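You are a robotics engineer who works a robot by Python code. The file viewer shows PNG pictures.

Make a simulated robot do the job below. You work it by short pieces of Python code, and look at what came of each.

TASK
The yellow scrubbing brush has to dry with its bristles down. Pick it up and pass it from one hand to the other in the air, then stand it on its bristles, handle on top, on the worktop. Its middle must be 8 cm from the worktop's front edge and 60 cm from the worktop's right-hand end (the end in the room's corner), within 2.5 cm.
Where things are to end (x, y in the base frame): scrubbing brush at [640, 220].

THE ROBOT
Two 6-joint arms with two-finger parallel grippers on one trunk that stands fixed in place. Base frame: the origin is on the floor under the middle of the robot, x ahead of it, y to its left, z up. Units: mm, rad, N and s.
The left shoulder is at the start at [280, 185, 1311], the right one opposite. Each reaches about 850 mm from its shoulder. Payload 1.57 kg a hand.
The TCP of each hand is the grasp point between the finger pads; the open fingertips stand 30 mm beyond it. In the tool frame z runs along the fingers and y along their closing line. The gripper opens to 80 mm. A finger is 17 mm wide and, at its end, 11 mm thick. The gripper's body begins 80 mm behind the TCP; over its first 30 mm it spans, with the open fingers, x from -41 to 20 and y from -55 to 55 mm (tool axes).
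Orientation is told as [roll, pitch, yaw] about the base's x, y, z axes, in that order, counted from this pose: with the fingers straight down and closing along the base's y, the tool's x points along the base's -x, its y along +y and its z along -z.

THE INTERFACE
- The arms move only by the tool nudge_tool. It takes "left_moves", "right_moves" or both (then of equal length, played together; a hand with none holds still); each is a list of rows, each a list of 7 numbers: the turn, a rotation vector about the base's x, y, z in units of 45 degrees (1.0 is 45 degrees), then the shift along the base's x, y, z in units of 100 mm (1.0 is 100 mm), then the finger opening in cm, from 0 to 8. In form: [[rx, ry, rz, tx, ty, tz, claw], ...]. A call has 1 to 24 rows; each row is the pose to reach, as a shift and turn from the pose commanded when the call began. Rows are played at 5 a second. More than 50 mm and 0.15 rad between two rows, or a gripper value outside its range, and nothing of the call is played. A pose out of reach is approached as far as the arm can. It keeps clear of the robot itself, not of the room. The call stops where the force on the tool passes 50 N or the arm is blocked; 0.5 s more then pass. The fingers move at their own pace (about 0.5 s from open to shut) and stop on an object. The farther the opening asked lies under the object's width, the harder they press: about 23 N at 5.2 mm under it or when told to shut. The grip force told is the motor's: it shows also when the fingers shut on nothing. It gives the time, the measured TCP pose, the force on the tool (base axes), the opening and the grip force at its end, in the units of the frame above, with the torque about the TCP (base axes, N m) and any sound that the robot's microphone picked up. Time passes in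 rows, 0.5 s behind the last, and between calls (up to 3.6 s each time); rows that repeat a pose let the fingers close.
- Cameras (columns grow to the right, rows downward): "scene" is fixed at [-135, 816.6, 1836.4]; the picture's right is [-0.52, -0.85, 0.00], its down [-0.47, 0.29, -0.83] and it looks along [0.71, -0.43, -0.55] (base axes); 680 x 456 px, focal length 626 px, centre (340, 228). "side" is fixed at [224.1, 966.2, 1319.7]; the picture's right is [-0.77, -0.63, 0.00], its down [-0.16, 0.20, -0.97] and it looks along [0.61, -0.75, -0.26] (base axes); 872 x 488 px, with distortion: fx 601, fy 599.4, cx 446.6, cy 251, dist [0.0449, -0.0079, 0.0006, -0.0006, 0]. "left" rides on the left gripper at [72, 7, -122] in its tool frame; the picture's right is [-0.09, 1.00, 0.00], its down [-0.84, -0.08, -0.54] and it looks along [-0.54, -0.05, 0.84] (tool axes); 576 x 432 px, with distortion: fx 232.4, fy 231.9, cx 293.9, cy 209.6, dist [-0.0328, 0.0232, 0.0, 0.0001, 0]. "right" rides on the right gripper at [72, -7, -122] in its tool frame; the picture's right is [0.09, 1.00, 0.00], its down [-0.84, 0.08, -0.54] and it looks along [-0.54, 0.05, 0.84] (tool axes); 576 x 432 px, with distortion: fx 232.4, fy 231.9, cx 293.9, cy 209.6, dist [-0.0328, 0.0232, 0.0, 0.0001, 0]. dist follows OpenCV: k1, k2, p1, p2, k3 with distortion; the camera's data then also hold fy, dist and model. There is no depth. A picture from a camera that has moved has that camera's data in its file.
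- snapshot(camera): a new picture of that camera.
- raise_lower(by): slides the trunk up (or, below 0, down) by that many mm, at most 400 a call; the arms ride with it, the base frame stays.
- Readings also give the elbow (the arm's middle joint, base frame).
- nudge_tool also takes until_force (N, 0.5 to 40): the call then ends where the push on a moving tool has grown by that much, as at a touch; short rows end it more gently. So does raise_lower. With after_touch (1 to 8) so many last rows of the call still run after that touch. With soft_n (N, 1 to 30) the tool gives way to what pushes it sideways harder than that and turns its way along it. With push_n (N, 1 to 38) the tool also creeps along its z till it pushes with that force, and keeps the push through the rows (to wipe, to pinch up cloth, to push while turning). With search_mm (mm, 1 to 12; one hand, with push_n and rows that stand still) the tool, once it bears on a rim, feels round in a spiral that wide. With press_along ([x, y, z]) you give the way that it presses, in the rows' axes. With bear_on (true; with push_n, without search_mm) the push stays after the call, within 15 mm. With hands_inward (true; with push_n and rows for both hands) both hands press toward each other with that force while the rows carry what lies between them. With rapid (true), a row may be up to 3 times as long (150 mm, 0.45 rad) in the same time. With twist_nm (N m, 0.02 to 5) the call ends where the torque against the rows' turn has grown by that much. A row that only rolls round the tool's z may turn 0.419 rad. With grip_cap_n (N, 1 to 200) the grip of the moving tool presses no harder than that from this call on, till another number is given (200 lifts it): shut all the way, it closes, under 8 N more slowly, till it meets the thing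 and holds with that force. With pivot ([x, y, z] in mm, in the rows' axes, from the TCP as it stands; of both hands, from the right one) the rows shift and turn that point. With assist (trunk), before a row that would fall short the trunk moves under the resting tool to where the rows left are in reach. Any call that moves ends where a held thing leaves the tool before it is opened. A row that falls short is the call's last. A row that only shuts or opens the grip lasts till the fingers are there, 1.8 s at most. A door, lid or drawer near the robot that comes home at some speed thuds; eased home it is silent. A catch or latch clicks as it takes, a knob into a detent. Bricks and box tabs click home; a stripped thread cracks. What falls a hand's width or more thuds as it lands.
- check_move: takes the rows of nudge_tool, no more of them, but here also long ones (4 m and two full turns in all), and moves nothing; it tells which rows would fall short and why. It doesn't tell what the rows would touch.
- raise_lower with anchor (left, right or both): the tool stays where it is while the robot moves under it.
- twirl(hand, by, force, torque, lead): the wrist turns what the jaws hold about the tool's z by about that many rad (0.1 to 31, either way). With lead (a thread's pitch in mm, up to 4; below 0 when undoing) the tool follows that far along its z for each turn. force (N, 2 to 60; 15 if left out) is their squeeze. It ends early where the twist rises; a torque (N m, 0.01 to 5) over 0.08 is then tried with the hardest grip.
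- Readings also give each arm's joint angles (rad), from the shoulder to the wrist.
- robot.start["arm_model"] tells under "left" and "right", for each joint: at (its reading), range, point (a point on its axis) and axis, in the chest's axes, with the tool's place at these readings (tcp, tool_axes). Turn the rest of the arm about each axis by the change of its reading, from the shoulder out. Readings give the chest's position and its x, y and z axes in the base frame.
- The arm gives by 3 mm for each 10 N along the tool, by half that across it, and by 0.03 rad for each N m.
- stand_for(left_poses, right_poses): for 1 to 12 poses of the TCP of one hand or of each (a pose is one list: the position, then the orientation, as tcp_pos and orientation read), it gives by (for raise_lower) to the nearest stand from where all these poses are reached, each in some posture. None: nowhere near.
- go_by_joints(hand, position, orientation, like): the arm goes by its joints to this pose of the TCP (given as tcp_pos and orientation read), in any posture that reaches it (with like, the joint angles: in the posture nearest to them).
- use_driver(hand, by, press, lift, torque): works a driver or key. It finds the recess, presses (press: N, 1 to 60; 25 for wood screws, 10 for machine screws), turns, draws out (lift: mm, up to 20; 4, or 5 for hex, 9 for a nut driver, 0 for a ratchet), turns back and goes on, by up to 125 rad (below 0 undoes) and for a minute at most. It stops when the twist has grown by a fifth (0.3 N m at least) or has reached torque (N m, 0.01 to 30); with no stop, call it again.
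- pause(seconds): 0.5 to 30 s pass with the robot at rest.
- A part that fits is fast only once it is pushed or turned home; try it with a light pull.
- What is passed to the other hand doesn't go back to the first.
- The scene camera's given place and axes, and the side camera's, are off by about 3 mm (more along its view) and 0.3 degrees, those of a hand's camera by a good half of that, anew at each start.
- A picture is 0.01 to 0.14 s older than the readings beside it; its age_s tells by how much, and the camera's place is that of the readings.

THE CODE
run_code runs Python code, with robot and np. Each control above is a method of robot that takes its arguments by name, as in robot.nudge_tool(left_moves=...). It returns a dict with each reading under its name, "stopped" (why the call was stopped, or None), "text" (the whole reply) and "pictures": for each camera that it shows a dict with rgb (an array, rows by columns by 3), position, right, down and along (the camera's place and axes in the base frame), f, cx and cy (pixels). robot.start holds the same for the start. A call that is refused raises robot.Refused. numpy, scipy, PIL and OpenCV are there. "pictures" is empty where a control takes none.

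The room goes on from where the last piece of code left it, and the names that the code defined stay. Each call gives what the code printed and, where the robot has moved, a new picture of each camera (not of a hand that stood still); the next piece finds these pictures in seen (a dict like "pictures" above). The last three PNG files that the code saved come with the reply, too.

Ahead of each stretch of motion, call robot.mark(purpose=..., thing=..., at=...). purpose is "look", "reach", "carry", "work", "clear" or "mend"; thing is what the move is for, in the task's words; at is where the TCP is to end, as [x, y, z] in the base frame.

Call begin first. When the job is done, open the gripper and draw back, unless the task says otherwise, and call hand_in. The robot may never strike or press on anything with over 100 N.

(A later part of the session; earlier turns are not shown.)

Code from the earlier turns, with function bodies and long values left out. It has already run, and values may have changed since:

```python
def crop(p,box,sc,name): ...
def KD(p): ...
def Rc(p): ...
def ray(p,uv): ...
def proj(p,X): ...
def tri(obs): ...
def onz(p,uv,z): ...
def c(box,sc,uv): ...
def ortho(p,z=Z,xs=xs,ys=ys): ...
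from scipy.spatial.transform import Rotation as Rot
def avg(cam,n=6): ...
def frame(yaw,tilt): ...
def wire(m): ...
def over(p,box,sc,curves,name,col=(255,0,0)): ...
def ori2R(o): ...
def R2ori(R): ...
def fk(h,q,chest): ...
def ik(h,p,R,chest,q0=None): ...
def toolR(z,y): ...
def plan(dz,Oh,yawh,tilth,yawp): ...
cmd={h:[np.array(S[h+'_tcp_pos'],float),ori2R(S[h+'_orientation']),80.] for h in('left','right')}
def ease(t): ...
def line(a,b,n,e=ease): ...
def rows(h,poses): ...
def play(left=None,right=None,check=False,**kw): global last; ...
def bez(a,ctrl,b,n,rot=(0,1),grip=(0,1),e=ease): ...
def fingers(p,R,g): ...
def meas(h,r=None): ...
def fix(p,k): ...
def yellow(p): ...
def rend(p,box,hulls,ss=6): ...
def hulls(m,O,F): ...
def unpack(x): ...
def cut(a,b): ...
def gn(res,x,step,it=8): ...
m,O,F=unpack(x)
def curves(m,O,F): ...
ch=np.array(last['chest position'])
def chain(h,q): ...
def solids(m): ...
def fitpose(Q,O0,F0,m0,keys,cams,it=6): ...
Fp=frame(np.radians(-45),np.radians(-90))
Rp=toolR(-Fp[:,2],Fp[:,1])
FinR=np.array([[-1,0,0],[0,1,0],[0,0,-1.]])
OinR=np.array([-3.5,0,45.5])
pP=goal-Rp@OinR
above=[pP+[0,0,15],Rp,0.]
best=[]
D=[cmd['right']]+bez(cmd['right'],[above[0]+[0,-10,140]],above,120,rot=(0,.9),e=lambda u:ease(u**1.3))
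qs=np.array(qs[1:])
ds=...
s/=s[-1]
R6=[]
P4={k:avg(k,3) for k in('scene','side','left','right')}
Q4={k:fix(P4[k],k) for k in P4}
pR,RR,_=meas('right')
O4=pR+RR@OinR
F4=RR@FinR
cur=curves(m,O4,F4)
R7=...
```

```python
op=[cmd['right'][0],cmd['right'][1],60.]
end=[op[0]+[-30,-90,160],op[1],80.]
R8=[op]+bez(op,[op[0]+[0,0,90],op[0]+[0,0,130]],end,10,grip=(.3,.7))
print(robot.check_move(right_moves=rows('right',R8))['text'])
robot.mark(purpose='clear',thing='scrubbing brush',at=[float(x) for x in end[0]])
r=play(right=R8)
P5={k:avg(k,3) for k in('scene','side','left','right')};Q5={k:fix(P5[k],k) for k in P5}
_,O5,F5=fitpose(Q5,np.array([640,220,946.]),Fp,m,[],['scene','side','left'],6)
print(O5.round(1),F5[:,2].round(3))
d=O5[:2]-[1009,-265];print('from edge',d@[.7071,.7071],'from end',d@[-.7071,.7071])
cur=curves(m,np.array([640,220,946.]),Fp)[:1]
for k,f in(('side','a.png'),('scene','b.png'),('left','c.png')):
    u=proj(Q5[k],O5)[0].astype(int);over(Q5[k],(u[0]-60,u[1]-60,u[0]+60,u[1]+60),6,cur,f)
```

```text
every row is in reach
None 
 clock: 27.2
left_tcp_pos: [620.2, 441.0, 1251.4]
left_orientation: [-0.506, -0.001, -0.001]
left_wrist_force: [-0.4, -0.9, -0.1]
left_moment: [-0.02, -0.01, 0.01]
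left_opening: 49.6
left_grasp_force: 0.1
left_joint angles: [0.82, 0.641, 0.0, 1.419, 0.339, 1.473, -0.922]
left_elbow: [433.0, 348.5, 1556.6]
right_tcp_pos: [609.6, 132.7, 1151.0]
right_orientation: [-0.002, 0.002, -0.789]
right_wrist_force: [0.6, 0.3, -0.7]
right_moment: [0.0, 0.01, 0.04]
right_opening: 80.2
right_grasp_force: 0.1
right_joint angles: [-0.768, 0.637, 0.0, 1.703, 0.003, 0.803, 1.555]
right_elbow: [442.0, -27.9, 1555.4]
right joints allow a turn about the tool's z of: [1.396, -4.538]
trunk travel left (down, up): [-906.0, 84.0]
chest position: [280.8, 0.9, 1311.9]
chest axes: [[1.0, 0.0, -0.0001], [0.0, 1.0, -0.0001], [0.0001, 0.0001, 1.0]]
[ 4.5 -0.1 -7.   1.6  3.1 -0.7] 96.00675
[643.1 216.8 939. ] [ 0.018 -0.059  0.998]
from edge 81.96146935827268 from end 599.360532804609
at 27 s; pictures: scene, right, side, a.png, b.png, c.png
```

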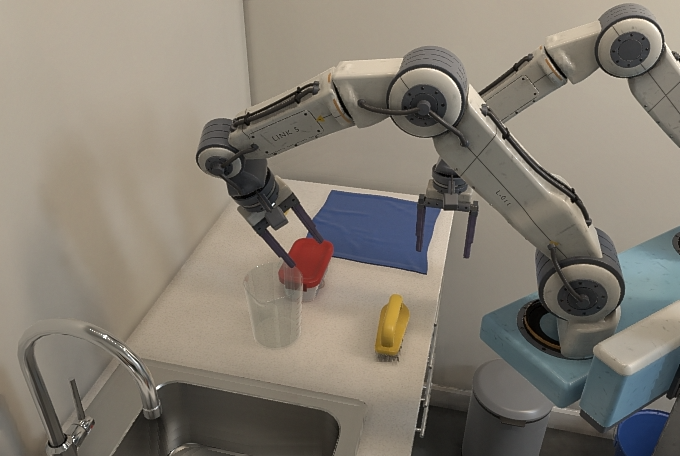

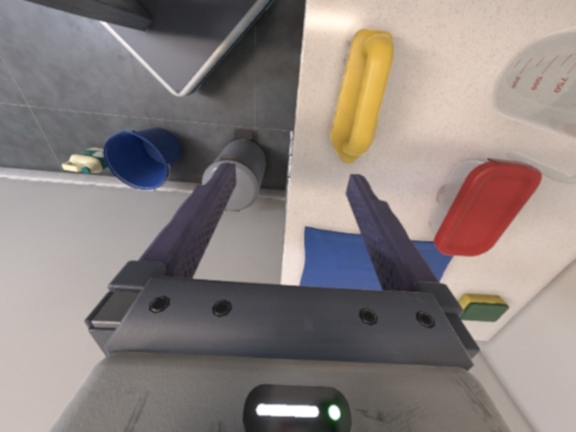

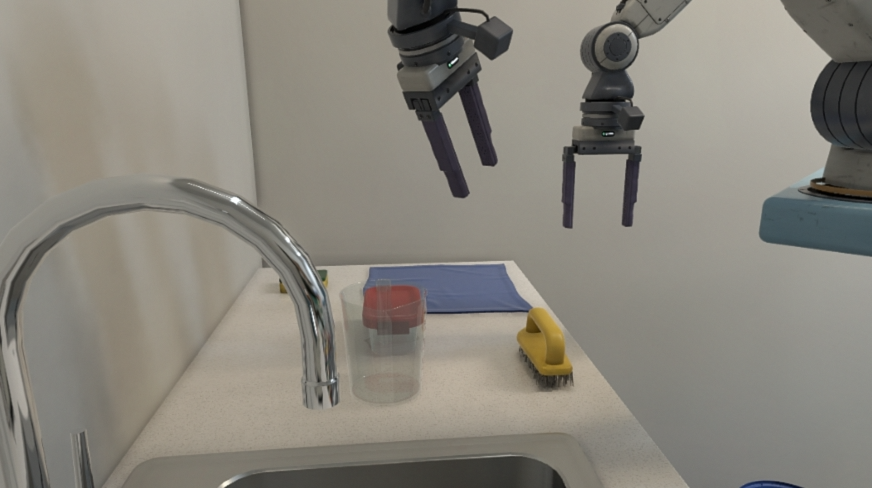

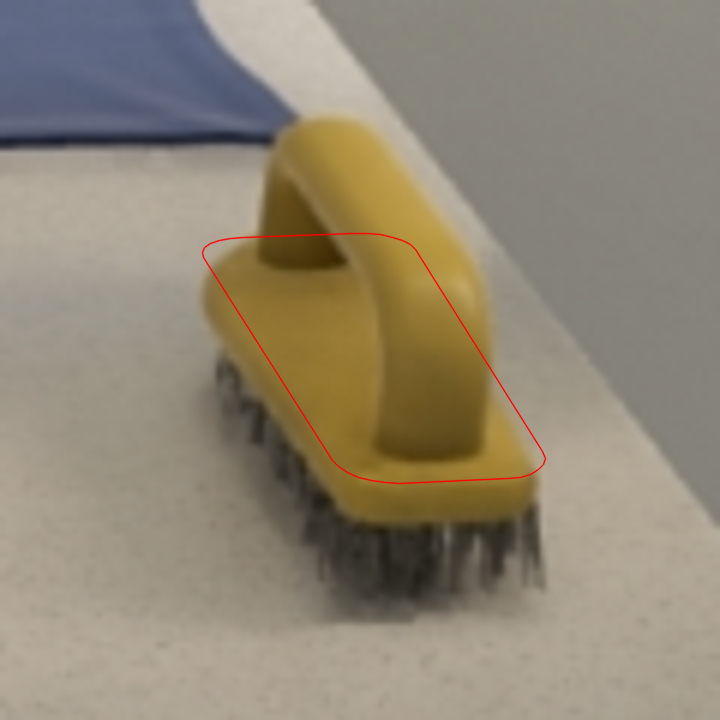

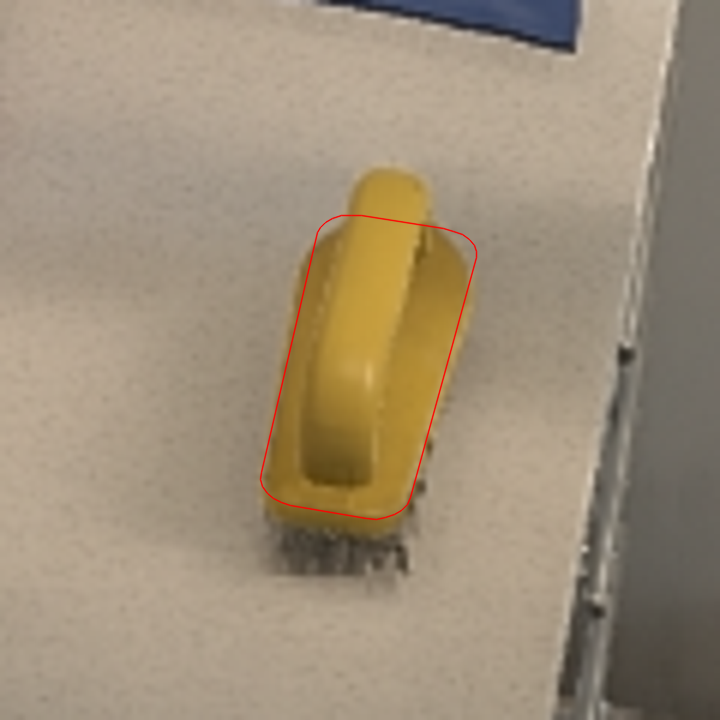

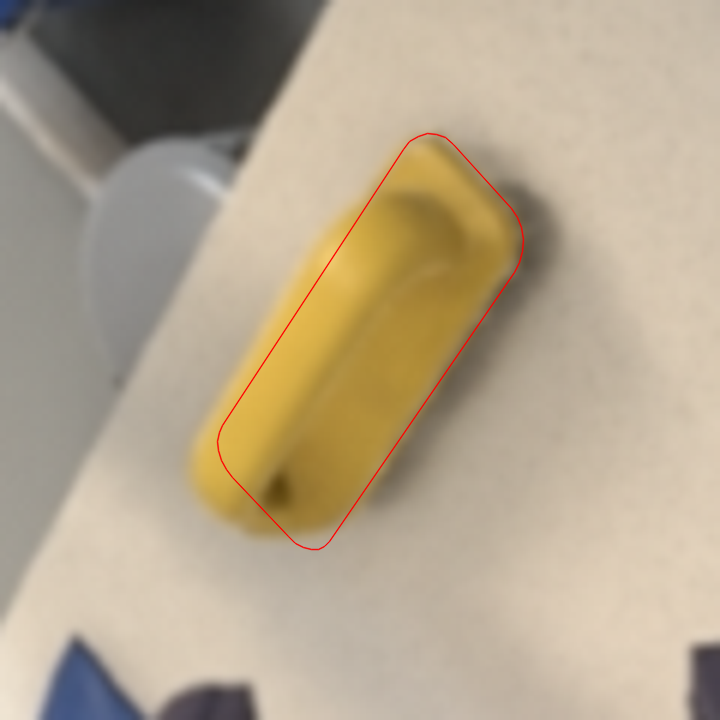

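Request:
hand_in()

```text
Handed in.
```

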